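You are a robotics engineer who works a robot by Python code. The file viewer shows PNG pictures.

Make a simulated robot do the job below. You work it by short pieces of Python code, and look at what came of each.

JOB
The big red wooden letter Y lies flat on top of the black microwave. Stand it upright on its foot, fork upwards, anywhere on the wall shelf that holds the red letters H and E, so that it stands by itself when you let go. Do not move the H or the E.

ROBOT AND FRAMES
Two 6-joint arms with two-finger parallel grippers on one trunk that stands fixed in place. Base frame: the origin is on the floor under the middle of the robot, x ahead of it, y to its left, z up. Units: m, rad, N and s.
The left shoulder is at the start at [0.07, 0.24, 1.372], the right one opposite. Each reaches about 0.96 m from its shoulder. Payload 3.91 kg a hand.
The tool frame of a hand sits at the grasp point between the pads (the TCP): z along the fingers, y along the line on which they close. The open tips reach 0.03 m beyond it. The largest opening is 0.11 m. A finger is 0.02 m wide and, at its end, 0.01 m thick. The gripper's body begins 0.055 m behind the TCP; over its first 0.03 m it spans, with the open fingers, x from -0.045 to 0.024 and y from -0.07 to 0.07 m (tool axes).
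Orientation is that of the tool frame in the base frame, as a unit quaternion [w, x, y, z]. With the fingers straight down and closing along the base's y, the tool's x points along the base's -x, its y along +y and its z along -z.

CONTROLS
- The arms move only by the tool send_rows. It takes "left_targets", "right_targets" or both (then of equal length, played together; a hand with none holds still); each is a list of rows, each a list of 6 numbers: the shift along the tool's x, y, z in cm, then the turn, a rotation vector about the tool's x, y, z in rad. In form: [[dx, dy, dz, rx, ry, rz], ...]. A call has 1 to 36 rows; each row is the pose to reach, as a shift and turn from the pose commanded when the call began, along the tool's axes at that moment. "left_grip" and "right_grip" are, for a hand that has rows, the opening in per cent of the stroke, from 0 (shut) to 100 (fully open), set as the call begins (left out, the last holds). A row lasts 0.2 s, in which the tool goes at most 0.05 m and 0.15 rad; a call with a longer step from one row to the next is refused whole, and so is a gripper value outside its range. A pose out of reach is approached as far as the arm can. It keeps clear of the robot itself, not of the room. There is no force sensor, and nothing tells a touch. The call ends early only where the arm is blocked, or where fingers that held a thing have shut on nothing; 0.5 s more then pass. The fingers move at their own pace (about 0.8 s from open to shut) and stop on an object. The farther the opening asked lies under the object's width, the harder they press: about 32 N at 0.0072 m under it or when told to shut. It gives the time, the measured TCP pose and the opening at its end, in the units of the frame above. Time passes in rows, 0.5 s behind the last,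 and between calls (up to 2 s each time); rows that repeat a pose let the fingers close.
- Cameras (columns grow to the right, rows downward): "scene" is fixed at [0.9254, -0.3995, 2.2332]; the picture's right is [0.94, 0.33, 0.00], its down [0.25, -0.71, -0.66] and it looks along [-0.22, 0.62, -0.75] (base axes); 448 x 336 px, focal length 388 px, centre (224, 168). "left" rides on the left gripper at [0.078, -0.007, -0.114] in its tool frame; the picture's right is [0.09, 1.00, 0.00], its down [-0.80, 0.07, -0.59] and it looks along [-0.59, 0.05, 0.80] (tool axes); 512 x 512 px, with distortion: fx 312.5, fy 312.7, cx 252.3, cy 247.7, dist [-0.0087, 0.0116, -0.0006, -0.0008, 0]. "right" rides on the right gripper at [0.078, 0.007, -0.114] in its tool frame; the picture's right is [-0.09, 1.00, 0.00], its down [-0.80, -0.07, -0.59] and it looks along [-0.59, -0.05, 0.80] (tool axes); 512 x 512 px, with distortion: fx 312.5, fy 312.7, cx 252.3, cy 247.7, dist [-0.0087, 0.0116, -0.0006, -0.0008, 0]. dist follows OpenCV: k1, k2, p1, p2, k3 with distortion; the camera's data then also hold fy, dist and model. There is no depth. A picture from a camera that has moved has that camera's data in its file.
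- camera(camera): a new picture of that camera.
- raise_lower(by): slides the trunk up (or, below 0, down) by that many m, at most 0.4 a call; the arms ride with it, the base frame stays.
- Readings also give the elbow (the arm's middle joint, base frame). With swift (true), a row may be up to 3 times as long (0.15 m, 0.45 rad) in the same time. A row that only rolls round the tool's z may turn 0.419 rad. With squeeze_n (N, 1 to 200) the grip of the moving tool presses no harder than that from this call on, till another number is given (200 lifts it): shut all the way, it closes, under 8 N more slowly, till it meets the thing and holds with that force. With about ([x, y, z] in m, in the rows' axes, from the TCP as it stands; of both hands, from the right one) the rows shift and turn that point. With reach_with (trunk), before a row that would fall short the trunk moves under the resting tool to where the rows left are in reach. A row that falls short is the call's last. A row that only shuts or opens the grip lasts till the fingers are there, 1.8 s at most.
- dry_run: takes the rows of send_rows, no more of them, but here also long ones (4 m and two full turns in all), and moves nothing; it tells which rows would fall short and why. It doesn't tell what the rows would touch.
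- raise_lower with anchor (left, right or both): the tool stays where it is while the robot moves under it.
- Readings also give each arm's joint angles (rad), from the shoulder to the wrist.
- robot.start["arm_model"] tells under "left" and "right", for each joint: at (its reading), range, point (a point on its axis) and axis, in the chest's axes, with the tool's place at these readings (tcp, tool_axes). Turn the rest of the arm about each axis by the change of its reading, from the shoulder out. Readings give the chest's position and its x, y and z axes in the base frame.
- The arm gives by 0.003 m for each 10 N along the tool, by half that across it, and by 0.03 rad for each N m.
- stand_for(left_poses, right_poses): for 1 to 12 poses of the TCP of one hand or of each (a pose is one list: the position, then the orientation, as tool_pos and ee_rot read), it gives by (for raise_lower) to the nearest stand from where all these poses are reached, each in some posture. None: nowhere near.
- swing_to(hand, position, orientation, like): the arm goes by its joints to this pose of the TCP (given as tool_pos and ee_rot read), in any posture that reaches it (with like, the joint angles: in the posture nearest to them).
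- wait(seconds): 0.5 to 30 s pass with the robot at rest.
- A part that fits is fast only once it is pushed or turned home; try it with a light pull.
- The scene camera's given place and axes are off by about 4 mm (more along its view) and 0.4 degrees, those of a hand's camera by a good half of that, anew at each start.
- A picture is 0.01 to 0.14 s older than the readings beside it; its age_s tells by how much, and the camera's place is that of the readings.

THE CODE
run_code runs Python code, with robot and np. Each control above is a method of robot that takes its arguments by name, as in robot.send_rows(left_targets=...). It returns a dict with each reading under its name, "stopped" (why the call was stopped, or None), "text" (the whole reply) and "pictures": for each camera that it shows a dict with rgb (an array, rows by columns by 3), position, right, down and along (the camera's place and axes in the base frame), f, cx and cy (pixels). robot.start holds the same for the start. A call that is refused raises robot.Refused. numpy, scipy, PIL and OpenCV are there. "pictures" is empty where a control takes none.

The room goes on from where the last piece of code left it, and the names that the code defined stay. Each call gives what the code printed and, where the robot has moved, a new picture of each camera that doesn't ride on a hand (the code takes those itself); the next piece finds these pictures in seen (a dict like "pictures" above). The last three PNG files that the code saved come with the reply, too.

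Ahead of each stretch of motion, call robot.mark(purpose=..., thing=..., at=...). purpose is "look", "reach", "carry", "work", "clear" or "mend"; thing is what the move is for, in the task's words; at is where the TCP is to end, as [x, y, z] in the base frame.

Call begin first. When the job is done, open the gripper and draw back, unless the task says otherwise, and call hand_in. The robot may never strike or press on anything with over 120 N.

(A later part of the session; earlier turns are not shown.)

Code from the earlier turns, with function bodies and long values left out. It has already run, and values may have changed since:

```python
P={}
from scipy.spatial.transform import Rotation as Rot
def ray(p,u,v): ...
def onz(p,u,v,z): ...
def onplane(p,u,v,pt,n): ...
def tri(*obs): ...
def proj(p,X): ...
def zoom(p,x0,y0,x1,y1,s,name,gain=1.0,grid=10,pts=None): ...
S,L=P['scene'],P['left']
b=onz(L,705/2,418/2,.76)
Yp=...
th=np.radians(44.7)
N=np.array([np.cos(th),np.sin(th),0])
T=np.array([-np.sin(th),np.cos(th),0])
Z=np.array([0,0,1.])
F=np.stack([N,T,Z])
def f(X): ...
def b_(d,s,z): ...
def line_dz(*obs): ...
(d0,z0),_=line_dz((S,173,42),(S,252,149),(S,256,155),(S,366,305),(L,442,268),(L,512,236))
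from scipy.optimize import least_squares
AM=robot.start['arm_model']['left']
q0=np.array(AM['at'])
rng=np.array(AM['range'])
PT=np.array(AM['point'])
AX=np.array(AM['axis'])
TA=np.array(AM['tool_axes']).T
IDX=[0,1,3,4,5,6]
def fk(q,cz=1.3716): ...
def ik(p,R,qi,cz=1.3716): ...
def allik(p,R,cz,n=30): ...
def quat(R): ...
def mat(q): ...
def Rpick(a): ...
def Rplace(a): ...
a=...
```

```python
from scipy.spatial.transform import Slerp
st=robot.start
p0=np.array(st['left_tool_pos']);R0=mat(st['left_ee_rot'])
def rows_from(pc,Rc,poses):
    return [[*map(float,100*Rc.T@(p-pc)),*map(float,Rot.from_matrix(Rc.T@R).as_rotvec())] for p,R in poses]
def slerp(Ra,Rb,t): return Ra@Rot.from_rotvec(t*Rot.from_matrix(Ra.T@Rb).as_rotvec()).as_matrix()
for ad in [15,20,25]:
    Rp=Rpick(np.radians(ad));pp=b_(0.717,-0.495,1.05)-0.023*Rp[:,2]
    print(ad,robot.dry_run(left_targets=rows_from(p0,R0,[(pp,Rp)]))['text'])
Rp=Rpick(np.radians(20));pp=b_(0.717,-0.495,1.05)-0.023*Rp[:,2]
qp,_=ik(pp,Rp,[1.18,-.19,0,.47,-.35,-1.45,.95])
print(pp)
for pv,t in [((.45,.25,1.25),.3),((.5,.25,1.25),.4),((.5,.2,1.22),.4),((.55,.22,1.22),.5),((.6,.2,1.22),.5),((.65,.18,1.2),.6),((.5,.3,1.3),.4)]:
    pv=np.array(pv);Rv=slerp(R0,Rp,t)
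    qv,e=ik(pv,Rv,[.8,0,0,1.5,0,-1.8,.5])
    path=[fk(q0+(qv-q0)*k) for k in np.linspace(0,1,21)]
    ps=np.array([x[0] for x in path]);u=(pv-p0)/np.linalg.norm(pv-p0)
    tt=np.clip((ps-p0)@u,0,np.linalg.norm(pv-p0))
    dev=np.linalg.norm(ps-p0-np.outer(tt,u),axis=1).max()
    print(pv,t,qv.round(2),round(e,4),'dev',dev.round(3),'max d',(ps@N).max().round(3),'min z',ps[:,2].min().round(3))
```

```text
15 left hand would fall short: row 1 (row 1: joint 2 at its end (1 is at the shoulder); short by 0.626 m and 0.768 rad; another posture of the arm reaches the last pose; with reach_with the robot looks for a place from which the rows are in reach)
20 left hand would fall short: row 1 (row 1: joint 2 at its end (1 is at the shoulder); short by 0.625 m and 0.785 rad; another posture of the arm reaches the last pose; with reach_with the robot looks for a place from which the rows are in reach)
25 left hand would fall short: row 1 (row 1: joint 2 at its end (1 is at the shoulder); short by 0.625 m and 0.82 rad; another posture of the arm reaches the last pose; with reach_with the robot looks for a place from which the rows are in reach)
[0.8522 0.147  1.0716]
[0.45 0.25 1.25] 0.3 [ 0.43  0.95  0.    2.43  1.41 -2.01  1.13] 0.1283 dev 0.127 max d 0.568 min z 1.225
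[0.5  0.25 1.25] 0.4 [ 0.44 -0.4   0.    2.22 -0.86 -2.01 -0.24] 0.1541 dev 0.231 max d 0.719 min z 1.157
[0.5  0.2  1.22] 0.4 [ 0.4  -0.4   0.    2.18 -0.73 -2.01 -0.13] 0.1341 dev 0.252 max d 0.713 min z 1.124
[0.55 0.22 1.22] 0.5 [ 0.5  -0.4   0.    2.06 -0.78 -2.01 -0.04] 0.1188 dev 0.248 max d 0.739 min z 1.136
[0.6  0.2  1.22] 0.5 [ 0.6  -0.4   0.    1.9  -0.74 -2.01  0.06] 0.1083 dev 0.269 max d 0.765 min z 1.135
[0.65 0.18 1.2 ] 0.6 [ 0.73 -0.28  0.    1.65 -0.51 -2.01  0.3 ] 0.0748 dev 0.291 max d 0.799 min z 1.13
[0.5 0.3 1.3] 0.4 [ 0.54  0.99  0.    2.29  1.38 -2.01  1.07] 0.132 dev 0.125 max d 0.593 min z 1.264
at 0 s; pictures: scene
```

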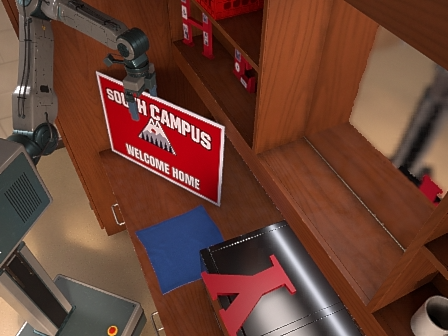

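```python
from scipy.optimize import minimize
CP=R0.T@(L['position']-p0);CR=R0.T@np.stack([L['right'],L['down'],L['along']],1)
def camat(p,R):
    c=dict(L);M=R@CR;c.update(position=p+R@CP,right=M[:,0],down=M[:,1],along=M[:,2]);return c
ppre=pp-0.07*Rp[:,2]
def evalv(qv,n=11):
    path=[fk(q0+(qv-q0)*k) for k in np.linspace(0,1,n)]
    ps=np.array([x[0] for x in path]);pv=ps[-1];u=(pv-p0)/np.linalg.norm(pv-p0)
    tt=np.clip((ps-p0)@u,0,np.linalg.norm(pv-p0))
    dev=np.linalg.norm(ps-p0-np.outer(tt,u),axis=1).max()
    ln=np.linalg.norm(np.diff(ps,axis=0),axis=1).sum()+np.linalg.norm(ppre-pv)
    Rs=[x[1] for x in path]+[Rp]
    rl=sum(Rot.from_matrix(a.T@b).magnitude() for a,b in zip(Rs,Rs[1:]))
    return ps,path,dev,ln,rl
def cost(x):
    q=np.zeros(7);q[IDX]=x
    ps,path,dev,ln,rl=evalv(q)
    uv=proj(camat(path[-1][0],path[-1][1]),b_(0.66,-0.495,1.06))[0]
    return ln+0.1*rl+20*max(0,dev-.16)+20*max(0,min(ps[-1,2],p0[2])-ps[:,2].min()-.02)+20*max(0,1.22-ps[:,2].min())+0.001*max(0,np.linalg.norm(uv-[245,170])-50)
bd=[(a+.12,b-.12) for a,b in rng[IDX]]
res=[]
for x0 in [[.6,0,1.8,0,-1.6,.4],[.8,.3,1.8,.5,-1.8,.8]]:
    s=minimize(cost,x0,method='Nelder-Mead',bounds=bd,options=dict(maxfev=700))
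    q=np.zeros(7);q[IDX]=s.x;ps,path,dev,ln,rl=evalv(q)
    res.append(q)
    print(s.fun,q.round(2),dev,ln,rl,proj(camat(path[-1][0],path[-1][1]),b_(0.66,-0.495,1.06)))
    for p,R,pts in path: print('  ',p.round(3),f(p).round(3),R[:,2].round(2),'elb',pts[3].round(2))
```

```text
1.5994142960543045 [ 0.5   0.04  0.    2.21 -0.04 -1.68  0.83] 0.16908557477879138 0.8236990821820063 2.3315239898296123 [[ 180.1757 -128.8528]]
   [0.377 0.415 1.474] [0.56  0.03  1.474] [ 0. -0. -1.] elb [0.03 0.49 1.69]
   [0.39 0.46 1.43] [0.6   0.053 1.43 ] [ 0.07  0.01 -1.  ] elb [0.03 0.56 1.62]
   [0.412 0.488 1.382] [0.636 0.057 1.382] [ 0.16  0.01 -0.99] elb [0.05 0.61 1.54]
   [0.442 0.499 1.333] [0.665 0.044 1.333] [ 0.26  0.01 -0.96] elb [0.07 0.64 1.45]
   [0.477 0.492 1.289] [0.685 0.015 1.289] [ 0.38 -0.   -0.92] elb [0.1  0.65 1.35]
   [0.513 0.471 1.255] [ 0.696 -0.026  1.255] [ 0.51 -0.02 -0.86] elb [0.13 0.63 1.26]
   [0.549 0.438 1.231] [ 0.698 -0.075  1.231] [ 0.62 -0.02 -0.79] elb [0.17 0.59 1.18]
   [0.579 0.397 1.22 ] [ 0.69  -0.125  1.22 ] [ 0.71 -0.02 -0.7 ] elb [0.21 0.52 1.11]
   [0.601 0.351 1.22 ] [ 0.675 -0.173  1.22 ] [ 0.79 -0.   -0.62] elb [0.24 0.44 1.06]
   [0.614 0.305 1.229] [ 0.651 -0.215  1.229] [ 0.84  0.03 -0.55] elb [0.27 0.35 1.03]
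   [0.616 0.26  1.245] [ 0.621 -0.249  1.245] [ 0.86  0.07 -0.51] elb [0.29 0.25 1.02]
0.7700310044295552 [ 0.06  2.41  0.    2.08  2.67 -0.84  0.37] 0.0028026164882041225 0.6380676679350028 1.3195768580275034 [[195.0444 172.2369]]
   [0.377 0.415 1.474] [0.56  0.03  1.474] [ 0. -0. -1.] elb [0.03 0.49 1.69]
   [0.386 0.407 1.466] [0.561 0.018 1.466] [ 0.03 -0.04 -1.  ] elb [0.03 0.49 1.69]
   [0.396 0.399 1.458] [0.562 0.005 1.458] [ 0.07 -0.08 -0.99] elb [0.04 0.5  1.69]
   [0.405 0.391 1.451] [ 0.563 -0.007  1.451] [ 0.1  -0.12 -0.99] elb [0.04 0.5  1.69]
   [0.414 0.384 1.444] [ 0.564 -0.019  1.444] [ 0.13 -0.15 -0.98] elb [0.04 0.5  1.69]
   [0.423 0.376 1.438] [ 0.565 -0.03   1.438] [ 0.16 -0.19 -0.97] elb [0.05 0.5  1.69]
   [0.431 0.368 1.432] [ 0.566 -0.042  1.432] [ 0.19 -0.23 -0.96] elb [0.05 0.51 1.68]
   [0.44  0.361 1.427] [ 0.566 -0.053  1.427] [ 0.22 -0.26 -0.94] elb [0.06 0.51 1.68]
   [0.448 0.354 1.422] [ 0.567 -0.063  1.422] [ 0.25 -0.29 -0.92] elb [0.06 0.51 1.68]
   [0.456 0.347 1.417] [ 0.568 -0.073  1.417] [ 0.29 -0.32 -0.9 ] elb [0.07 0.51 1.68]
   [0.463 0.341 1.413] [ 0.569 -0.083  1.413] [ 0.32 -0.35 -0.88] elb [0.07 0.51 1.68]
at 0 s; pictures: none, as the robot has not moved
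```

```python
bd2=list(bd);bd2[1]=(-.25,.6)
res=[]
for x0 in [[.55,0.2,2.05,0.2,-1.88,.4],[.65,0.4,1.95,0.5,-1.88,.7]]:
    s=minimize(cost,x0,method='SLSQP',bounds=bd2,options=dict(maxiter=40))
    q=np.zeros(7);q[IDX]=s.x;ps,path,dev,ln,rl=evalv(q)
    res.append(q)
    print(s.fun,q.round(2),dev,ln,rl,proj(camat(path[-1][0],path[-1][1]),b_(0.66,-0.495,1.06)))
    for p,R,pts in path: print('  ',p.round(3),f(p).round(3),R[:,2].round(2),R[:,1].round(2),'elb',pts[3].round(2))
```

```text
0.9218231859014321 [ 0.64  0.6   0.    2.04  1.16 -1.89  0.83] 0.11894003959715621 0.7622422789311871 1.5958090697024496 [[196.8332 156.6276]]
   [0.377 0.415 1.474] [0.56  0.03  1.474] [ 0. -0. -1.] [ 0.  1. -0.] elb [0.03 0.49 1.69]
   [0.378 0.444 1.45 ] [0.581 0.049 1.45 ] [ 0.03 -0.05 -1.  ] [ 0.    1.   -0.05] elb [0.02 0.55 1.64]
   [0.386 0.465 1.422] [0.601 0.059 1.422] [ 0.07 -0.09 -0.99] [ 0.    1.   -0.09] elb [0.03 0.59 1.58]
   [0.398 0.477 1.39 ] [0.619 0.059 1.39 ] [ 0.12 -0.13 -0.98] [-0.    0.99 -0.13] elb [0.04 0.63 1.51]
   [0.416 0.48  1.358] [0.634 0.049 1.358] [ 0.16 -0.17 -0.97] [-0.01  0.98 -0.18] elb [0.07 0.64 1.44]
   [0.438 0.473 1.327] [0.644 0.028 1.327] [ 0.21 -0.22 -0.95] [-0.01  0.97 -0.23] elb [0.09 0.65 1.37]
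   [0.464 0.456 1.3  ] [ 0.651 -0.002  1.3  ] [ 0.26 -0.26 -0.93] [-0.02  0.96 -0.28] elb [0.13 0.64 1.3 ]
   [0.491 0.43  1.278] [ 0.651 -0.04   1.278] [ 0.31 -0.31 -0.9 ] [-0.04  0.94 -0.34] elb [0.17 0.62 1.24]
   [0.518 0.395 1.263] [ 0.646 -0.084  1.263] [ 0.36 -0.36 -0.86] [-0.05  0.92 -0.4 ] elb [0.21 0.58 1.19]
   [0.544 0.352 1.256] [ 0.635 -0.132  1.256] [ 0.4  -0.4  -0.82] [-0.07  0.88 -0.47] elb [0.25 0.53 1.14]
   [0.566 0.304 1.256] [ 0.616 -0.183  1.256] [ 0.44 -0.45 -0.78] [-0.09  0.84 -0.54] elb [0.29 0.47 1.11]
0.9212785338390574 [ 0.64  0.6   0.    2.06  1.16 -1.89  0.9 ] 0.11865299375811188 0.7613408214798969 1.5993397993755518 [[198.5817 151.4066]]
   [0.377 0.415 1.474] [0.56  0.03  1.474] [ 0. -0. -1.] [ 0.  1. -0.] elb [0.03 0.49 1.69]
   [0.378 0.443 1.45 ] [0.581 0.049 1.45 ] [ 0.03 -0.04 -1.  ] [-0.    1.   -0.05] elb [0.02 0.55 1.64]
   [0.385 0.464 1.421] [0.6   0.059 1.421] [ 0.07 -0.09 -0.99] [-0.01  1.   -0.09] elb [0.03 0.59 1.58]
   [0.397 0.476 1.39 ] [0.617 0.059 1.39 ] [ 0.11 -0.13 -0.99] [-0.02  0.99 -0.13] elb [0.04 0.63 1.51]
   [0.415 0.478 1.358] [0.631 0.048 1.358] [ 0.16 -0.17 -0.97] [-0.03  0.98 -0.18] elb [0.07 0.64 1.44]
   [0.437 0.47  1.328] [0.641 0.027 1.328] [ 0.21 -0.22 -0.95] [-0.04  0.97 -0.23] elb [0.09 0.65 1.37]
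   [0.462 0.453 1.301] [ 0.647 -0.003  1.301] [ 0.27 -0.26 -0.93] [-0.05  0.96 -0.28] elb [0.13 0.64 1.3 ]
   [0.489 0.426 1.28 ] [ 0.647 -0.041  1.28 ] [ 0.32 -0.31 -0.9 ] [-0.07  0.94 -0.34] elb [0.17 0.62 1.24]
   [0.516 0.391 1.266] [ 0.642 -0.085  1.266] [ 0.37 -0.35 -0.86] [-0.09  0.91 -0.41] elb [0.21 0.58 1.19]
   [0.541 0.349 1.26 ] [ 0.63  -0.133  1.26 ] [ 0.41 -0.4  -0.82] [-0.11  0.87 -0.48] elb [0.25 0.53 1.14]
   [0.563 0.3   1.262] [ 0.611 -0.183  1.262] [ 0.45 -0.45 -0.77] [-0.13  0.82 -0.55] elb [0.29 0.47 1.11]
at 0 s; pictures: none, as the robot has not moved
```

```python
qv=np.array([0.66,0.55,0,2.0,1.05,-1.87,0.70])
ps,path,dev,ln,rl=evalv(qv);pv,Rv,_=path[-1]
print(pv,dev,ln,rl)
Y3=np.array([onz(S,u,v,1.06) for u,v in Yp]);uv=proj(camat(pv,Rv),Y3);print(uv.min(0),uv.max(0))
qpre,e=ik(ppre,Rp,qp);print(qpre,e)
for k in np.linspace(0,1,6):
    p,R,pts=fk(qv+(qpre-qv)*k);print(f(p),f(pts[3]))
robot.mark(purpose='reach',thing='red wooden letter Y',at=[float(x) for x in pp])
r=robot.swing_to(hand='left',position=[float(x) for x in pv],orientation=quat(Rv),like=[float(x) for x in qv])
print(r['text'])
def shot(name='h.png',s=2,gain=1.3):
    p=robot.camera(camera='left')['pictures']['left'];zoom(p,0,0,512,512,s,name,gain,grid=50);return p
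L1=shot()
```

```text
[0.5921 0.3054 1.2593] 0.1267000345659596 0.7675822787316282 1.6384374829244577
[126.2104  13.7126] [282.4009 202.6983]
[ 1.1571 -0.2232  0.      0.6991 -0.3779 -1.6556  0.9038] 2.9930704899766683e-09
[ 0.6356 -0.1994  1.2593] [0.5326 0.1104 1.1087]
[ 0.7087 -0.255   1.2406] [0.5249 0.0388 1.112 ]
[ 0.7503 -0.3142  1.2079] [ 0.5106 -0.0318  1.1277]
[ 0.757  -0.3771  1.1732] [ 0.4888 -0.0981  1.1543]
[ 0.7327 -0.439   1.1473] [ 0.4588 -0.1574  1.1895]
[ 0.6852 -0.495   1.1374] [ 0.4203 -0.2075  1.2304]
Traceback (most recent call last):
  File "code9", line 10, in <module>
    r=robot.swing_to(hand='left',position=[float(x) for x in pv],orientation=quat(Rv),like=[float(x) for x in qv])
Refused: it found no way there; nothing moved
at 0 s; pictures: scene
```

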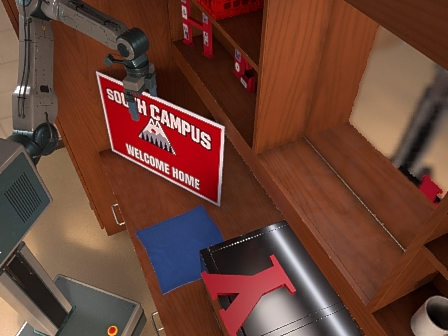

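```python
for q in [[0.66,0.55,0,2.0,1.05,-1.87,0.70],[0.6,0.55,0,1.95,1.0,-1.7,0.70],[0.6,0.3,0,1.95,0.5,-1.7,0.50],[0.5,0.9,0,2.0,1.3,-1.6,0.70]]:
    q=np.array(q);p,R,_=fk(q)
    print(q,p)
    print('  ',robot.stand_for(left_poses=[[*map(float,p),*quat(R)]])['text'])
    print('  ',robot.dry_run(left_targets=rows_from(p0,R0,[(p,R)]))['text'])
    print('  ',robot.dry_run(left_targets=rows_from(p0,R0,[fk(q0+(q-q0)*k)[:2] for k in np.linspace(0,1,16)[1:]]))['text'])
```

```text
[ 0.66  0.55  0.    2.    1.05 -1.87  0.7 ] [0.5921 0.3054 1.2593]
   by: 0.0
   left hand would fall short: row 1 (row 1: joint 4 at its end (1 is at the shoulder); short by 0.059 m and 0.14 rad; another posture of the arm reaches the last pose; with reach_with the robot looks for a place from which the rows are in reach)
   every row is in reach
[ 0.6   0.55  0.    1.95  1.   -1.7   0.7 ] [0.6204 0.3123 1.2366]
   by: 0.0
   left hand would fall short: row 1 (row 1: joint 4 at its end (1 is at the shoulder); short by 0.082 m and 0.192 rad; another posture of the arm reaches the last pose; with reach_with the robot looks for a place from which the rows are in reach)
   every row is in reach
[ 0.6   0.3   0.    1.95  0.5  -1.7   0.5 ] [0.6631 0.288  1.2159]
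   by: 0.0
   left hand would fall short: row 1 (row 1: joint 2 at its end (1 is at the shoulder); short by 0.181 m and 0.384 rad; another posture of the arm reaches the last pose; with reach_with the robot looks for a place from which the rows are in reach)
   left hand would fall short: row 6 (row 6: the arm can't take that pose from this posture; short by 0.012 m and 0.017 rad; another posture of the arm reaches the last pose; with reach_with the robot looks for a place from which the rows are in reach)
[ 0.5  0.9  0.   2.   1.3 -1.6  0.7] [0.563  0.3813 1.247 ]
   by: 0.0
   every row is in reach
   every row is in reach
at 0 s; pictures: scene
```

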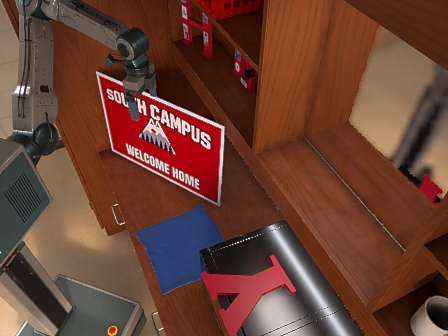

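```python
qv=np.array([0.66,0.55,0,1.98,1.05,-1.83,0.70]);pv,Rv,_=fk(qv)
seg1=[fk(q0+(qv-q0)*k)[:2] for k in np.linspace(0,1,13)[1:]]
def lin(pa,Ra,pb,Rb,n,ease=False):
    ts=np.linspace(0,1,n+1)[1:]
    if ease: ts=0.5*ts+0.5*(3*ts**2-2*ts**3)
    return [(pa+(pb-pa)*t,slerp(Ra,Rb,t)) for t in ts]
def steps(pc,Rc,poses):
    a=[(pc,Rc)]+list(poses)
    return max(np.linalg.norm(x[0]-y[0]) for x,y in zip(a,a[1:])),max(Rot.from_matrix(x[1].T@y[1]).magnitude() for x,y in zip(a,a[1:]))
seg2=[fk(qv+(qpre-qv)*k)[:2] for k in np.linspace(0,1,11)[1:]]
print(steps(p0,R0,seg1),steps(pv,Rv,seg2))
print(robot.dry_run(left_targets=rows_from(p0,R0,seg1)))
print(robot.dry_run(left_targets=rows_from(p0,R0,seg1+seg2+lin(ppre,Rp,pp,Rp,3)))['text'])
q=qv
for p,R in lin(pv,Rv,ppre,Rp,10):
    q,e=ik(p,R,q);print(q.round(2),round(e,4))
uv=proj(camat(pv,Rv),Y3);print(uv.min(0),uv.max(0))
```

```text
(np.float64(0.0485280138922334), 0.07453940347780838) (np.float64(0.048357838472149826), 0.14428556353375785)
{'stopped': None, 'text': "left hand would fall short: row 6 (row 6: the arm can't take that pose from this posture; short by 0.033 m and 0.07 rad; another posture of the arm reaches the last pose; with reach_with the robot looks for a place from which the rows are in reach)", 'left hand would fall short': "row 6 (row 6: the arm can't take that pose from this posture; short by 0.033 m and 0.07 rad; another posture of the arm reaches the last pose; with reach_with the robot looks for a place from which the rows are in reach)", 'pictures': {}}
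left hand would fall short: row 6 (row 6: the arm can't take that pose from this posture; short by 0.033 m and 0.07 rad; another posture of the arm reaches the last pose; with reach_with the robot looks for a place from which the rows are in reach)
[ 0.7   0.41  0.    1.94  0.84 -1.93  0.67] 0.0
[ 0.73  0.28  0.    1.88  0.63 -1.99  0.63] 0.0
[ 0.76  0.16  0.    1.8   0.43 -2.01  0.58] 0.0
[ 0.79  0.07  0.    1.72  0.24 -2.    0.55] 0.0
[ 0.82 -0.01  0.    1.61  0.08 -1.97  0.54] 0.0
[ 0.86 -0.08  0.    1.49 -0.06 -1.92  0.56] 0.0
[ 0.9  -0.13  0.    1.35 -0.18 -1.87  0.61] 0.0
[ 0.96 -0.17  0.    1.19 -0.27 -1.81  0.68] 0.0
[ 1.04 -0.2   0.    0.98 -0.33 -1.75  0.78] 0.0
[ 1.16 -0.22  0.    0.7  -0.38 -1.66  0.9 ] 0.0
[130.6012  -4.9107] [286.9927 194.5488]
at 0 s; pictures: scene
```

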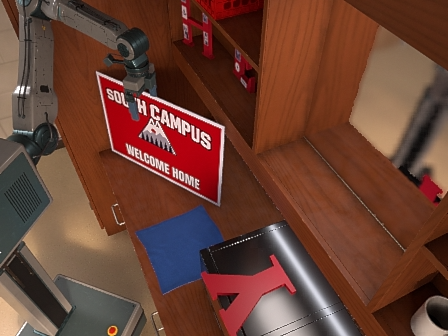

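```python
cands=[]
for q6,q2 in [(-1.75,.45),(-1.6,.45),(-1.45,.45)]:
    bd2=list(bd);bd2[1]=(-.25,q2);bd2[4]=(q6,0);bd2[2]=(1.0,2.05)
    s=minimize(cost,[.6,0.4,1.95,0.8,q6,.7],method='SLSQP',bounds=bd2,options=dict(maxiter=40))
    q=np.zeros(7);q[IDX]=s.x;ps,path,dev,ln,rl=evalv(q);cands.append(q)
    uv=proj(camat(*path[-1][:2]),Y3)
    print(q.round(2),round(dev,3),round(ln,3),round(rl,2),ps[-1],f(ps[-1]),ps[:,2].min(),(ps@N).max(),uv.min(0),uv.max(0))
```

```text
[ 0.6   0.45  0.    1.99  0.97 -1.75  0.75] 0.137 0.772 1.81 [0.6127 0.271  1.2357] [ 0.6261 -0.2384  1.2357] 1.2326402346483925 0.673989231151813 [153.4786  -0.7467] [305.8919 214.3529]
[ 0.57  0.36  0.    1.96  0.86 -1.6   0.69] 0.146 0.775 2.01 [0.6417 0.2494 1.2248] [ 0.6316 -0.2741  1.2248] 1.2200002873796614 0.6876212391158801 [175.3725 -59.1946] [336.9675 203.6719]
[ 0.49  0.45  0.    2.    1.08 -1.45  0.94] 0.132 0.759 2.28 [0.6164 0.2406 1.2245] [ 0.6074 -0.2626  1.2245] 1.2211455759446124 0.6641553590451307 [233.491   32.5341] [347.5379 254.8898]
at 0 s; pictures: none, as the robot has not moved
```

```python
def shot(name='h.png',s=2,gain=1.3):
    p=robot.camera(camera='left')['pictures']['left'];zoom(p,0,0,512,512,s,name,gain,grid=50);return p
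robot.mark(purpose='reach',thing='red wooden letter Y',at=[float(x) for x in pp])
for qv in [np.array([0.6,0.45,0,1.99,1.0,-1.75,0.7]),cands[1],cands[2]]:
    pv,Rv,_=fk(qv)
    try:
        r=robot.swing_to(hand='left',position=[float(x) for x in pv],orientation=quat(Rv),like=[float(x) for x in qv])
        print(qv,r['text']);L1=shot();break
    except robot.Refused as e: print(qv,e)
```

```text
[ 0.6   0.45  0.    1.99  1.   -1.75  0.7 ] it found no way there; nothing moved
[ 0.5664  0.3647  0.      1.964   0.862  -1.6     0.6925] it found no way there; nothing moved
[ 0.4861  0.45    0.      2.0021  1.0818 -1.45    0.9437] it found no way there; nothing moved
at 0 s; pictures: scene
```

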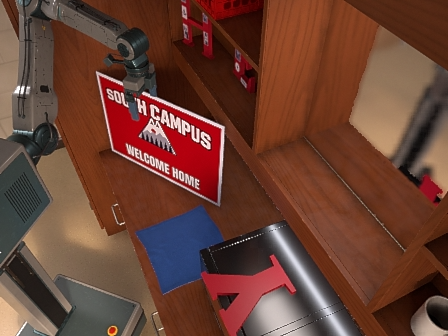

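```python
for qv in [np.array([0.6,0.40,0,1.99,0.95,-1.75,0.7]),cands[1]]:
    pv,Rv,_=fk(qv)
    print([q.round(2) for q in allik(pv,Rv,1.3716,20)])
    try:
        r=robot.swing_to(hand='left',position=[float(x) for x in pv],orientation=quat(Rv))
        print(qv,r['text']);L1=shot();break
    except robot.Refused as e: print(qv,e)
```

```text
[array([ 0.6 ,  0.4 ,  0.  ,  1.99, -2.19,  1.75, -2.44]), array([ 0.6 ,  0.4 ,  0.  ,  1.99,  0.95, -1.75,  0.7 ])]
[ 0.6   0.4   0.    1.99  0.95 -1.75  0.7 ] it found no way there; nothing moved
[array([ 0.57,  0.36,  0.  ,  1.96, -2.28,  1.6 , -2.45]), array([ 0.57,  0.36,  0.  ,  1.96,  0.86, -1.6 ,  0.69])]
[ 0.5664  0.3647  0.      1.964   0.862  -1.6     0.6925] it found no way there; nothing moved
at 0 s; pictures: scene
```

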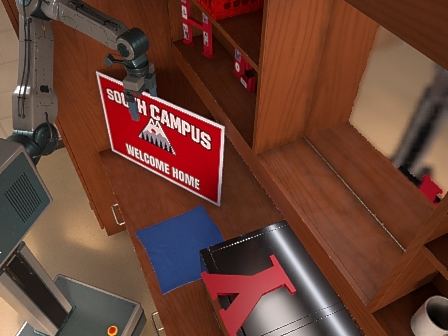

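```python
qv=np.array([0.6,0.45,0,1.99,1.0,-1.7,0.7])
for k in [0.88,0.78,0.68,0.58]:
    q=q0+(qv-q0)*k;p,R,_=fk(q)
    try:
        r=robot.swing_to(hand='left',position=[float(x) for x in p],orientation=quat(R),like=[float(x) for x in q])
        print(k,q,p,r['text']);L1=shot();break
    except robot.Refused as e: print(k,q,e)
```

```text
0.88 [ 0.5521  0.6932  0.      1.9887  1.1785 -1.6696  0.6458] [0.5872 0.332  1.2385] t: 3.5
left_tool_pos: [0.5881, 0.3301, 1.2376]
left_ee_rot: [0.263, -0.066, 0.925, -0.266]
left_opening: 0.1103
left_joint angles: [-0.538, 2.449, 0.0, 1.993, 0.634, 0.222, 2.183]
left_elbow: [0.2503, 0.5014, 1.6339]
right_tool_pos: [0.3535, -0.5301, 1.4383]
right_ee_rot: [-0.001, 0.0, 1.0, 0.001]
right_opening: 0.11
right_joint angles: [0.464, 1.918, 0.0, 1.913, 2.051, -1.897, 0.34]
right_elbow: [0.0259, -0.6266, 1.5062]
trunk travel left (down, up): [-0.867, 0.073]
chest position: [0.0028, -0.0014, 1.3713]
chest axes: [[1.0, 0.0, -0.0022], [0.0, 1.0, 0.0007], [0.0022, -0.0007, 1.0]]
at 3 s; pictures: scene, h.png
```

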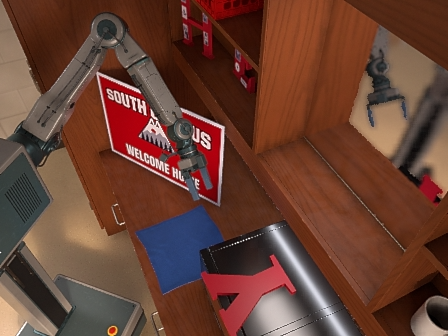

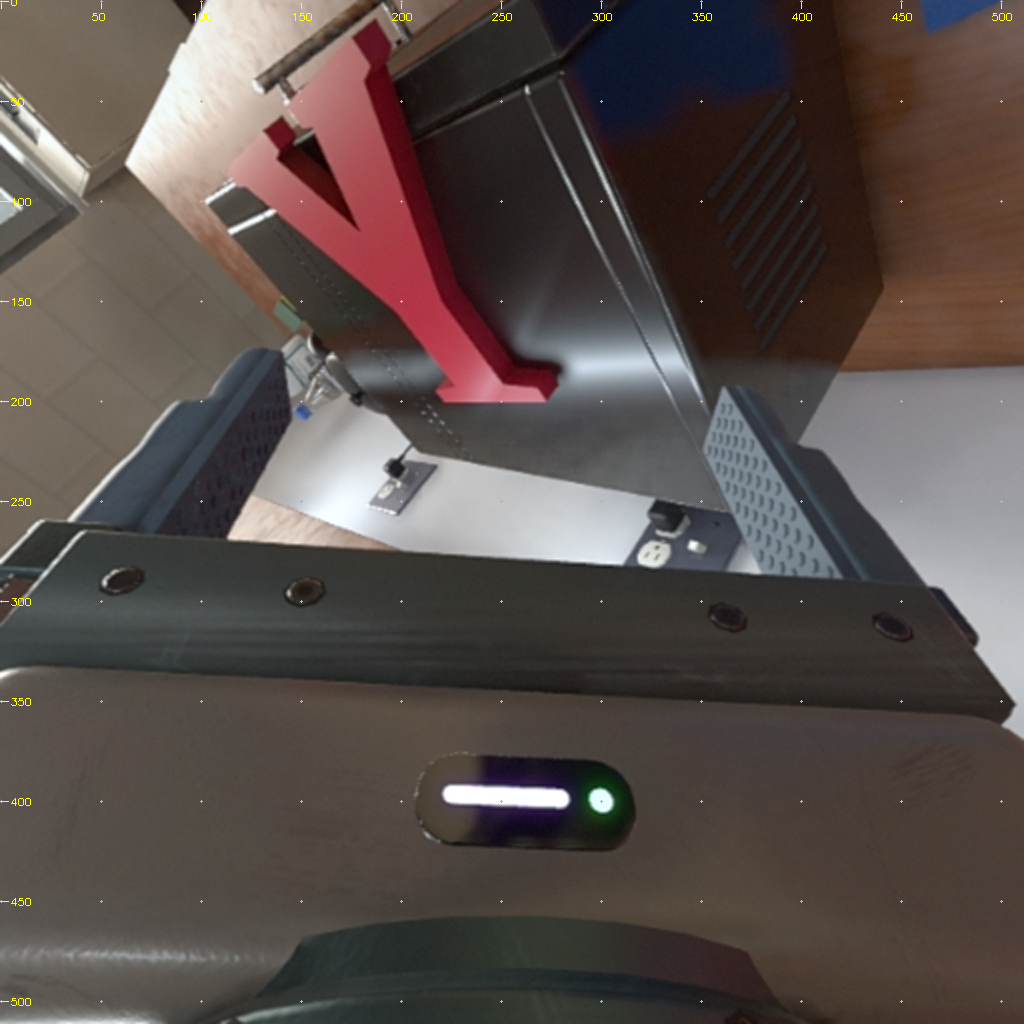

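```python
rd=r
qc=np.array(r['left_joint angles']);print(fk(qc)[0],r['left_tool_pos'],Rot.from_matrix(fk(qc)[1].T@mat(r['left_ee_rot'])).as_rotvec(),fk(qc)[2])
zoom(L1,100,0,230,125,8,'a.png',1.3)
zoom(L1,175,120,295,215,9,'b.png',1.3)
zoom(L1,225,0,325,80,9,'c.png',1.8)
```

```text
[0.587  0.3311 1.2391] [0.5881, 0.3301, 1.2376] [-0.0029  0.0025 -0.0031] [[0.0705 0.1648 1.3723]
 [0.0705 0.239  1.3723]
 [0.1189 0.3176 1.4536]
 [0.2491 0.5009 1.633 ]
 [0.335  0.4824 1.556 ]
 [0.4874 0.4182 1.3755]
 [0.5162 0.393  1.336 ]]
at 3 s; pictures: a.png, b.png, c.png
```

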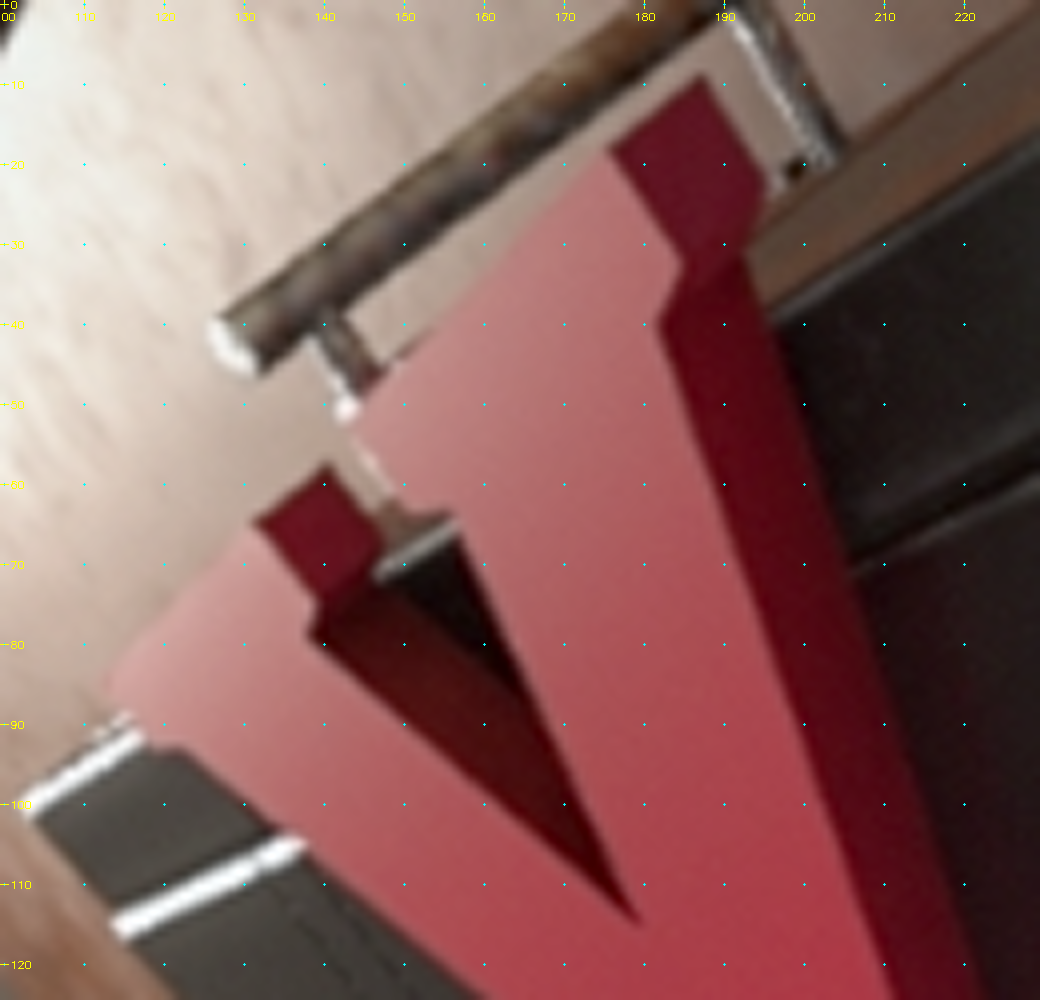

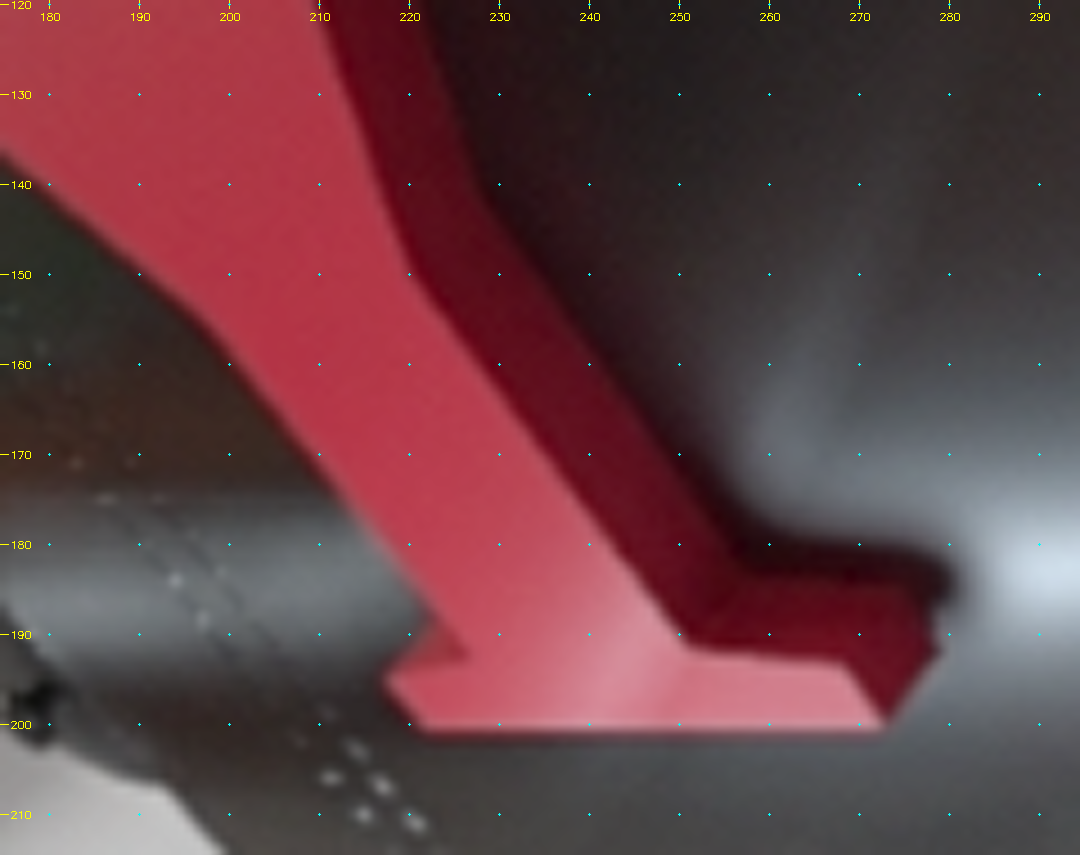

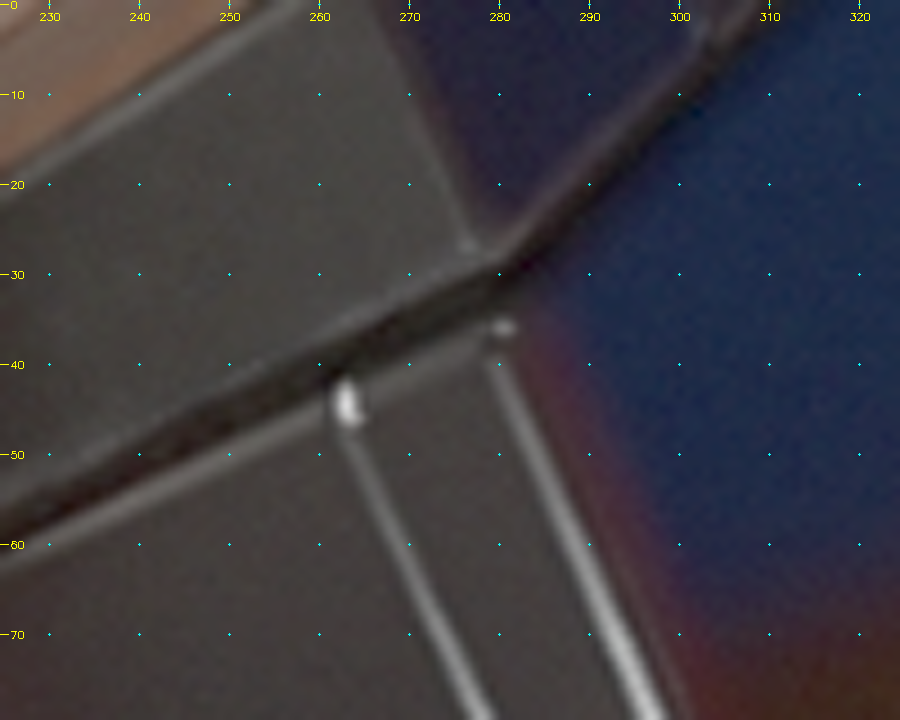

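```python
C1={'topLL':((175.5,18.2),(200.5,272.5)),'serLL':((184.8,32),(205,270.5)),'topLR':((143.5,52.5),(213,299.5)),'topRL':((131,64.8),(218.5,310)),'crotch':((179.5,115.5),(239,292.5)),'juncL':((220.7,150),(252,275.5)),'juncR':((196,154.5),(262,294)),'stemL':((251,191.5),(273.5,265)),'stemR':((226.7,192.6),(284.5,283)),'fL1':((268.3,193.2),(269,255.5)),'fL':((273,200.6),(273,253.5)),'fR':((221.5,200.8),(296,290)),'fR1':((217,195),(291.5,292.5))}
for k,(a,b) in C1.items():
    X,e=tri((L1,*a),(S,*b));print(k,f(X),e,f(onz(L1,*a,1.058)))
for top,bot in [((175.5,18.2),(187.5,8.7)),((131,64.8),(140.3,57.5)),((273,200.6),(279,192))]:
    X=onz(L1,*top,1.058);o,d=ray(L1,*bot);t=np.dot(X[:2]-o[:2],d[:2])/np.dot(d[:2],d[:2]);print('thick',X-(o+t*d))
print('mw',tri((L1,263,45),(L,142,223)),tri((L1,263,45),(S,210,252)))
def pose(r): return np.array(r['left_tool_pos']),mat(r['left_ee_rot'])
pc,Rc=p.copy(),R.copy()   # commanded by the swing
def jpath(qs,ns):
    out=[]
    for a,b,n in zip(qs,qs[1:],ns): out+=[a+(b-a)*k for k in np.linspace(0,1,n+1)[1:]]
    return out
for k in np.linspace(0,1,11):
    q=qc+(np.array([0.65,0.3,0,1.85,0.7,-1.8,0.7])-qc)*k;pp_,R_,pts=fk(q);print(q.round(2),f(pp_),R_[:,2].round(2),pts[5].round(3),pts[3].round(2))
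```

```text
topLL [ 0.5576 -0.3804  1.0604] [0.0022, 0.0022] [ 0.5596 -0.3841  1.058 ]
serLL [ 0.5723 -0.3801  1.0604] [0.0009, 0.0009] [ 0.573  -0.3835  1.058 ]
topLR [ 0.558  -0.4781  1.0555] [0.0023, 0.0023] [ 0.5605 -0.4744  1.058 ]
topRL [ 0.5585 -0.5167  1.0595] [0.0018, 0.0018] [ 0.5601 -0.5201  1.058 ]
crotch [ 0.6396 -0.494   1.06  ] [0.0014, 0.0014] [ 0.6416 -0.4983  1.058 ]
juncL [ 0.704  -0.4604  1.059 ] [0.0017, 0.0017] [ 0.7065 -0.4628  1.058 ]
juncR [ 0.7024 -0.5291  1.0598] [0.0013, 0.0013] [ 0.7048 -0.5333  1.058 ]
stemL [ 0.7839 -0.4588  1.0602] [0.0003, 0.0003] [ 0.7862 -0.4627  1.058 ]
stemR [ 0.7847 -0.5279  1.0595] [0.0007, 0.0007] [ 0.787  -0.5313  1.058 ]
fL1 [ 0.7881 -0.4219  1.06  ] [0.0005, 0.0005] [ 0.7905 -0.4252  1.058 ]
fL [ 0.8031 -0.4218  1.0609] [0.0002, 0.0002] [ 0.8056 -0.4261  1.058 ]
fR [ 0.8043 -0.5641  1.0604] [0.0001, 0.0001] [ 0.8067 -0.5692  1.058 ]
fR1 [ 0.7889 -0.5643  1.0595] [0.0015, 0.0015] [ 0.7921 -0.5684  1.058 ]
thick [0.0001 0.     0.0187]
thick [-0.0001 -0.0001  0.0178]
thick [0.0002 0.0007 0.0181]
mw (array([0.6621, 0.2117, 1.0406]), [0.0016, 0.0016]) (array([0.6619, 0.2116, 1.0412]), [0.0017, 0.0017])
[-0.54  2.45  0.    1.99  0.63  0.22  2.18] [ 0.6501 -0.1775  1.2391] [ 0.52 -0.46 -0.72] [0.487 0.418 1.376] [0.25 0.5  1.63]
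[-0.42  2.23  0.    1.98  0.64  0.02  2.03] [ 0.7149 -0.1432  1.2747] [ 0.73 -0.33 -0.59] [0.469 0.464 1.387] [0.19 0.56 1.59]
[-0.3   2.02  0.    1.96  0.65 -0.18  1.89] [ 0.7666 -0.1001  1.2952] [ 0.86 -0.17 -0.48] [0.452 0.501 1.386] [0.14 0.61 1.54]
[-0.18  1.8   0.    1.95  0.65 -0.38  1.74] [ 0.8037 -0.0581  1.2969] [ 0.91 -0.01 -0.41] [0.439 0.526 1.374] [0.11 0.64 1.46]
[-0.06  1.59  0.    1.94  0.66 -0.59  1.59] [ 0.8262 -0.0277  1.2804] [ 0.91  0.12 -0.39] [0.434 0.539 1.355] [0.09 0.65 1.38]
[ 0.06  1.37  0.    1.92  0.67 -0.79  1.44] [ 0.8343 -0.0175  1.2507] [ 0.88  0.19 -0.44] [0.438 0.538 1.334] [0.1  0.64 1.29]
[ 0.17  1.16  0.    1.91  0.67 -0.99  1.29] [ 0.8284 -0.0326  1.2165] [ 0.84  0.19 -0.51] [0.453 0.523 1.314] [0.12 0.61 1.21]
[ 0.29  0.94  0.    1.89  0.68 -1.19  1.14] [ 0.8082 -0.0729  1.1876] [ 0.79  0.12 -0.6 ] [0.476 0.494 1.302] [0.16 0.57 1.15]
[ 0.41  0.73  0.    1.88  0.69 -1.4   1.  ] [ 0.7732 -0.1334  1.1728] [ 0.73 -0.02 -0.68] [0.504 0.452 1.302] [0.21 0.51 1.1 ]
[ 0.53  0.51  0.    1.86  0.69 -1.6   0.85] [ 0.723  -0.2049  1.178 ] [ 0.66 -0.19 -0.73] [0.533 0.399 1.317] [0.27 0.44 1.07]
[ 0.65  0.3   0.    1.85  0.7  -1.8   0.7 ] [ 0.6579 -0.2764  1.2048] [ 0.55 -0.37 -0.75] [0.557 0.337 1.347] [0.32 0.36 1.07]
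at 3 s; pictures: none, as the robot has not moved
```

```python
import time
al=np.radians(20);Rp=Rpick(al)
pp=b_(0.719,-0.496,1.047)-0.03*Rp[:,2];ppre=pp-0.07*Rp[:,2]
qp,e=ik(pp,Rp,qp);qpre,e2=ik(ppre,Rp,qp);print(qp,e,qpre,e2)
def wrist_for(q,Rw,guess):
    def res(x):
        qq=q.copy();qq[4:]=x;return Rot.from_matrix(fk(qq)[1]@Rw.T).as_rotvec()
    qq=q.copy();qq[4:]=least_squares(res,guess).x;return qq
for q1,q2,q4 in [(-.3,2.2,2.05),(-.15,1.9,2.1),(0,np.pi/2,2.1),(.15,1.2,2.1),(.35,.9,2.05)]:
    q=wrist_for(np.array([q1,q2,0,q4,0,0,0]),Rc,[1.8,-1,1.]);p_,R_,pts=fk(q);print(q.round(2),f(p_),pts[5])
qB=wrist_for(np.array([0,np.pi/2,0,2.1,0,0,0]),Rc,[1.8,-1,1.])
qA=np.array([-.38,2.25,0,2.04,1.1,-0.15,1.75])
pB,RB,_=fk(qB)
t0=time.time()
for dy in [-.004,-.002,-.001,0,.001,.002,.004,.008]:
    ps=[fk(q)[:2] for q in jpath([qc,qA,qB],[2,4])]
    ps[-1]=(pB+[0,dy,0],RB)
    print(dy,robot.dry_run(left_targets=rows_from(pc,Rc,ps))['text'],time.time()-t0)
```

```text
[ 1.1878 -0.1885  0.      0.4667 -0.3542 -1.4575  0.9523] 5.531040060594181e-13 [ 1.1635 -0.2245  0.      0.6959 -0.3776 -1.6591  0.9044] 2.8633744184257703e-09
[-0.3   2.2   0.    2.05  2.62 -0.33  0.08] [ 0.645  -0.1272  1.28  ] [0.4491 0.4506 1.4168]
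[-0.15  1.9   0.    2.1   2.06 -0.54  0.48] [ 0.6384 -0.0916  1.2634] [0.4194 0.4713 1.4002]
[ 0.    1.57  0.    2.1   1.76 -0.82  0.59] [ 0.642  -0.0766  1.2358] [0.4114 0.4845 1.3726]
[ 0.15  1.2   0.    2.1   1.48 -1.14  0.64] [ 0.637  -0.0951  1.1988] [0.4209 0.4678 1.3356]
[ 0.35  0.9   0.    2.05  1.3  -1.44  0.64] [ 0.6437 -0.1352  1.2026] [0.4539 0.444  1.3394]
-0.004 every row is in reach 0.14873337745666504
-0.002 every row is in reach 0.29004955291748047
-0.001 every row is in reach 0.42816805839538574
0 every row is in reach 0.5611178874969482
0.001 every row is in reach 0.7130606174468994
0.002 every row is in reach 0.8630690574645996
0.004 every row is in reach 1.0274395942687988
0.008 every row is in reach 1.185424566268921
at 3 s; pictures: scene
```

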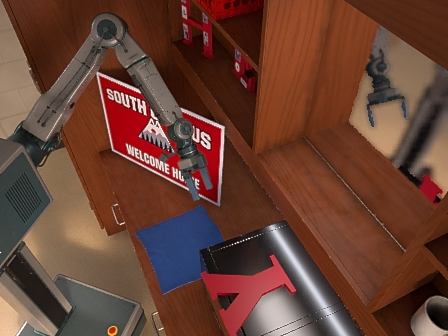

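```python
from scipy.interpolate import PchipInterpolator
def resample(qs,mp=0.04,mr=0.13,mq=0.25):
    qs=np.array(qs);u=np.r_[0,np.cumsum(np.linalg.norm(np.diff(qs,axis=0),axis=1))]
    sp=PchipInterpolator(u,qs);out=[];idx=[]
    for a,b in zip(u,u[1:]):
        for n in range(1,20):
            qq=sp(np.linspace(a,b,n+1));ps=[fk(q)[:2] for q in qq];s=steps(*ps[0],ps[1:])
            if s[0]<mp and s[1]<mr and np.abs(np.diff(qq,axis=0)).max()<mq: break
        out+=list(qq[1:]);idx.append(len(out)-1)
    return out,idx
qD=np.array([0.62,0.45,0,1.9,0.9,-1.78,0.68])
for q1s in [0.0,0.06,0.15]:
  for push in [0,0.001,0.003]:
    qA=np.array([-q1s,1.9,0,2.08,1.55,-0.55,1.05]);qB=np.array([0,np.pi/2,0,2.08,1.55,-0.8,0.85]);qC=np.array([q1s,1.25,0,2.08,1.45,-1.05,0.7])
    qs,idx=resample([qc,qA,qB,qC,qD,qpre],0.046,0.14,0.3)
    ps=[fk(q)[:2] for q in qs]
    ps[idx[1]]=(ps[idx[1]][0]+push*np.array([-.9,.43,0]),ps[idx[1]][1])
    print(q1s,push,idx,robot.dry_run(left_targets=rows_from(pc,Rc,ps))['text'][:170])
```

```text
0.0 0 [10, 13, 16, 23, 35] left hand would fall short: row 20, 21, 22, 23, 24, 25, 26, 27, 28, 29, 30, 31, 32, 33, 34, 35, 36 (row 20: joint 4 at its end (1 is at the shoulder); short by 0.015 m an
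0.0 0.001 [10, 13, 16, 23, 35] every row is in reach
0.0 0.003 [10, 13, 16, 23, 35] every row is in reach
0.06 0 [7, 9, 11, 17, 29] every row is in reach
0.06 0.001 [7, 9, 11, 17, 29] every row is in reach
0.06 0.003 [7, 9, 11, 17, 29] left hand would fall short: row 10 (row 10: the arm can't take that pose from this posture; short by 0.011 m and 0.017 rad; another posture of the arm reaches the last po
0.15 0 [5, 7, 9, 14, 26] left hand would fall short: row 12, 13, 14, 15, 16, 17, 18, 19, 20, 21, 22, 23, 24, 25, 26, 27 (row 12: joint 4 at its end (1 is at the shoulder); short by 0.008 m and 0.
0.15 0.001 [5, 7, 9, 14, 26] every row is in reach
0.15 0.003 [5, 7, 9, 14, 26] left hand would fall short: row 8 (row 8: the arm can't take that pose from this posture; short by 0.005 m and 0.017 rad; another posture of the arm reaches the last pose
at 3 s; pictures: scene
```

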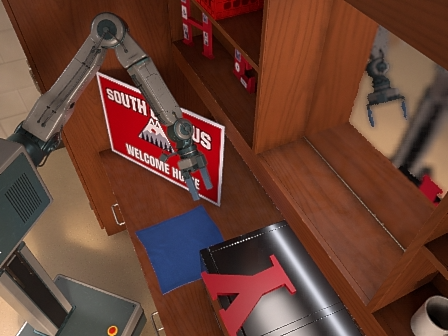

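```python
def mk(q1s,push,qD):
    qA=np.array([-q1s,1.9,0,2.08,1.6,-0.55,1.05]);qB=np.array([0,np.pi/2,0,2.08,1.65,-0.85,0.8]);qC=np.array([q1s,1.25,0,2.08,1.5,-1.15,0.7])
    qA[0]+=.06;qB[0]+=.06;qC[0]+=.06
    qs,idx=resample([qc,qA,qB,qC,qD,np.array([.88,-.03,0,1.4,0.05,-1.85,0.62]),qpre],0.046,0.14,0.3)
    ps=[fk(q)[:2] for q in qs]
    ps[idx[1]]=(ps[idx[1]][0]+push*np.array([-.9,.43,0]),ps[idx[1]][1])
    return qs,ps
for q1s in [0.03,0.06,0.09,0.12]:
    print(q1s,[(push,robot.dry_run(left_targets=rows_from(pc,Rc,mk(q1s,push,qD)[1]))['text'][:5]) for push in [-.001,-.0005,0,.0005,.001,.0015,.002]])
qs,ps=mk(.09,.0005,qD)
for q,(p_,R_) in zip(qs,ps): print(q.round(2),f(p_).round(3),f(R_[:,2]).round(2),f(R_[:,1]).round(2))
```

```text
0.03 [(-0.001, 'left '), (-0.0005, 'left '), (0, 'left '), (0.0005, 'left '), (0.001, 'every'), (0.0015, 'every'), (0.002, 'every')]
0.06 [(-0.001, 'every'), (-0.0005, 'every'), (0, 'every'), (0.0005, 'every'), (0.001, 'every'), (0.0015, 'every'), (0.002, 'left ')]
0.09 [(-0.001, 'left '), (-0.0005, 'left '), (0, 'left '), (0.0005, 'left '), (0.001, 'left '), (0.0015, 'every'), (0.002, 'every')]
0.12 [(-0.001, 'left '), (-0.0005, 'left '), (0, 'left '), (0.0005, 'left '), (0.001, 'left '), (0.0015, 'every'), (0.002, 'every')]
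[-0.45  2.43  0.    2.01  0.85  0.14  2.  ] [ 0.666 -0.18   1.281] [ 0.16 -0.74 -0.65] [ 0.6   0.6  -0.53]
[-0.36  2.38  0.    2.03  1.04  0.04  1.82] [ 0.681 -0.17   1.313] [ 0.26 -0.75 -0.6 ] [ 0.58  0.62 -0.53]
[-0.29  2.31  0.    2.05  1.21 -0.06  1.65] [ 0.693 -0.153  1.334] [ 0.34 -0.74 -0.58] [ 0.54  0.66 -0.53]
[-0.21  2.22  0.    2.06  1.35 -0.18  1.49] [ 0.701 -0.132  1.343] [ 0.39 -0.72 -0.57] [ 0.5   0.69 -0.53]
[-0.15  2.12  0.    2.07  1.46 -0.29  1.34] [ 0.703 -0.112  1.341] [ 0.4  -0.7  -0.59] [ 0.47  0.71 -0.53]
[-0.09  2.01  0.    2.08  1.55 -0.42  1.19] [ 0.702 -0.095  1.333] [ 0.38 -0.69 -0.62] [ 0.45  0.72 -0.52]
[-0.03  1.9   0.    2.08  1.6  -0.55  1.05] [ 0.697 -0.082  1.319] [ 0.34 -0.67 -0.65] [ 0.47  0.73 -0.5 ]
[ 0.02  1.75  0.    2.08  1.63 -0.69  0.91] [ 0.687 -0.073  1.292] [ 0.27 -0.67 -0.69] [ 0.49  0.71 -0.5 ]
[ 0.06  1.57  0.    2.08  1.65 -0.85  0.8 ] [ 0.669 -0.071  1.258] [ 0.16 -0.68 -0.71] [ 0.5   0.68 -0.54]
[ 0.1   1.41  0.    2.08  1.6  -1.    0.73] [ 0.657 -0.074  1.228] [ 0.09 -0.67 -0.74] [ 0.53  0.66 -0.53]
[ 0.15  1.25  0.    2.08  1.5  -1.15  0.7 ] [ 0.649 -0.082  1.203] [ 0.06 -0.66 -0.75] [ 0.56  0.65 -0.52]
[ 0.23  1.08  0.    2.07  1.4  -1.3   0.69] [ 0.644 -0.1    1.19 ] [ 0.05 -0.65 -0.75] [ 0.56  0.64 -0.52]
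[ 0.32  0.91  0.    2.04  1.29 -1.46  0.69] [ 0.645 -0.125  1.187] [ 0.04 -0.65 -0.76] [ 0.56  0.64 -0.52]
[ 0.43  0.74  0.    2.    1.17 -1.61  0.69] [ 0.649 -0.157  1.192] [ 0.05 -0.65 -0.76] [ 0.55  0.65 -0.52]
[ 0.53  0.59  0.    1.95  1.04 -1.72  0.68] [ 0.654 -0.194  1.204] [ 0.06 -0.66 -0.75] [ 0.53  0.66 -0.53]
[ 0.62  0.45  0.    1.9   0.9  -1.78  0.68] [ 0.659 -0.235  1.216] [ 0.09 -0.67 -0.74] [ 0.5   0.67 -0.54]
[ 0.68  0.34  0.    1.84  0.75 -1.8   0.67] [ 0.668 -0.269  1.22 ] [ 0.13 -0.66 -0.74] [ 0.46  0.7  -0.54]
[ 0.73  0.23  0.    1.75  0.57 -1.82  0.65] [ 0.678 -0.303  1.213] [ 0.17 -0.61 -0.77] [ 0.4   0.76 -0.51]
[ 0.78  0.13  0.    1.64  0.38 -1.84  0.64] [ 0.687 -0.333  1.199] [ 0.21 -0.54 -0.82] [ 0.34  0.82 -0.46]
[ 0.83  0.04  0.    1.52  0.2  -1.85  0.63] [ 0.691 -0.362  1.184] [ 0.23 -0.44 -0.87] [ 0.28  0.88 -0.38]
[ 0.88 -0.03  0.    1.4   0.05 -1.85  0.62] [ 0.691 -0.388  1.174] [ 0.24 -0.35 -0.91] [ 0.24  0.93 -0.29]
[ 0.97 -0.11  0.    1.2  -0.12 -1.82  0.66] [ 0.689 -0.427  1.166] [ 0.26 -0.22 -0.94] [ 0.17  0.97 -0.18]
[ 1.06 -0.18  0.    0.96 -0.26 -1.75  0.77] [ 0.686 -0.466  1.155] [ 0.29 -0.11 -0.95] [ 0.09  0.99 -0.08]
[ 1.16 -0.22  0.    0.7  -0.38 -1.66  0.9 ] [ 0.685 -0.496  1.141] [ 0.34  0.   -0.94] [-0.  1. -0.]
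at 3 s; pictures: scene
```

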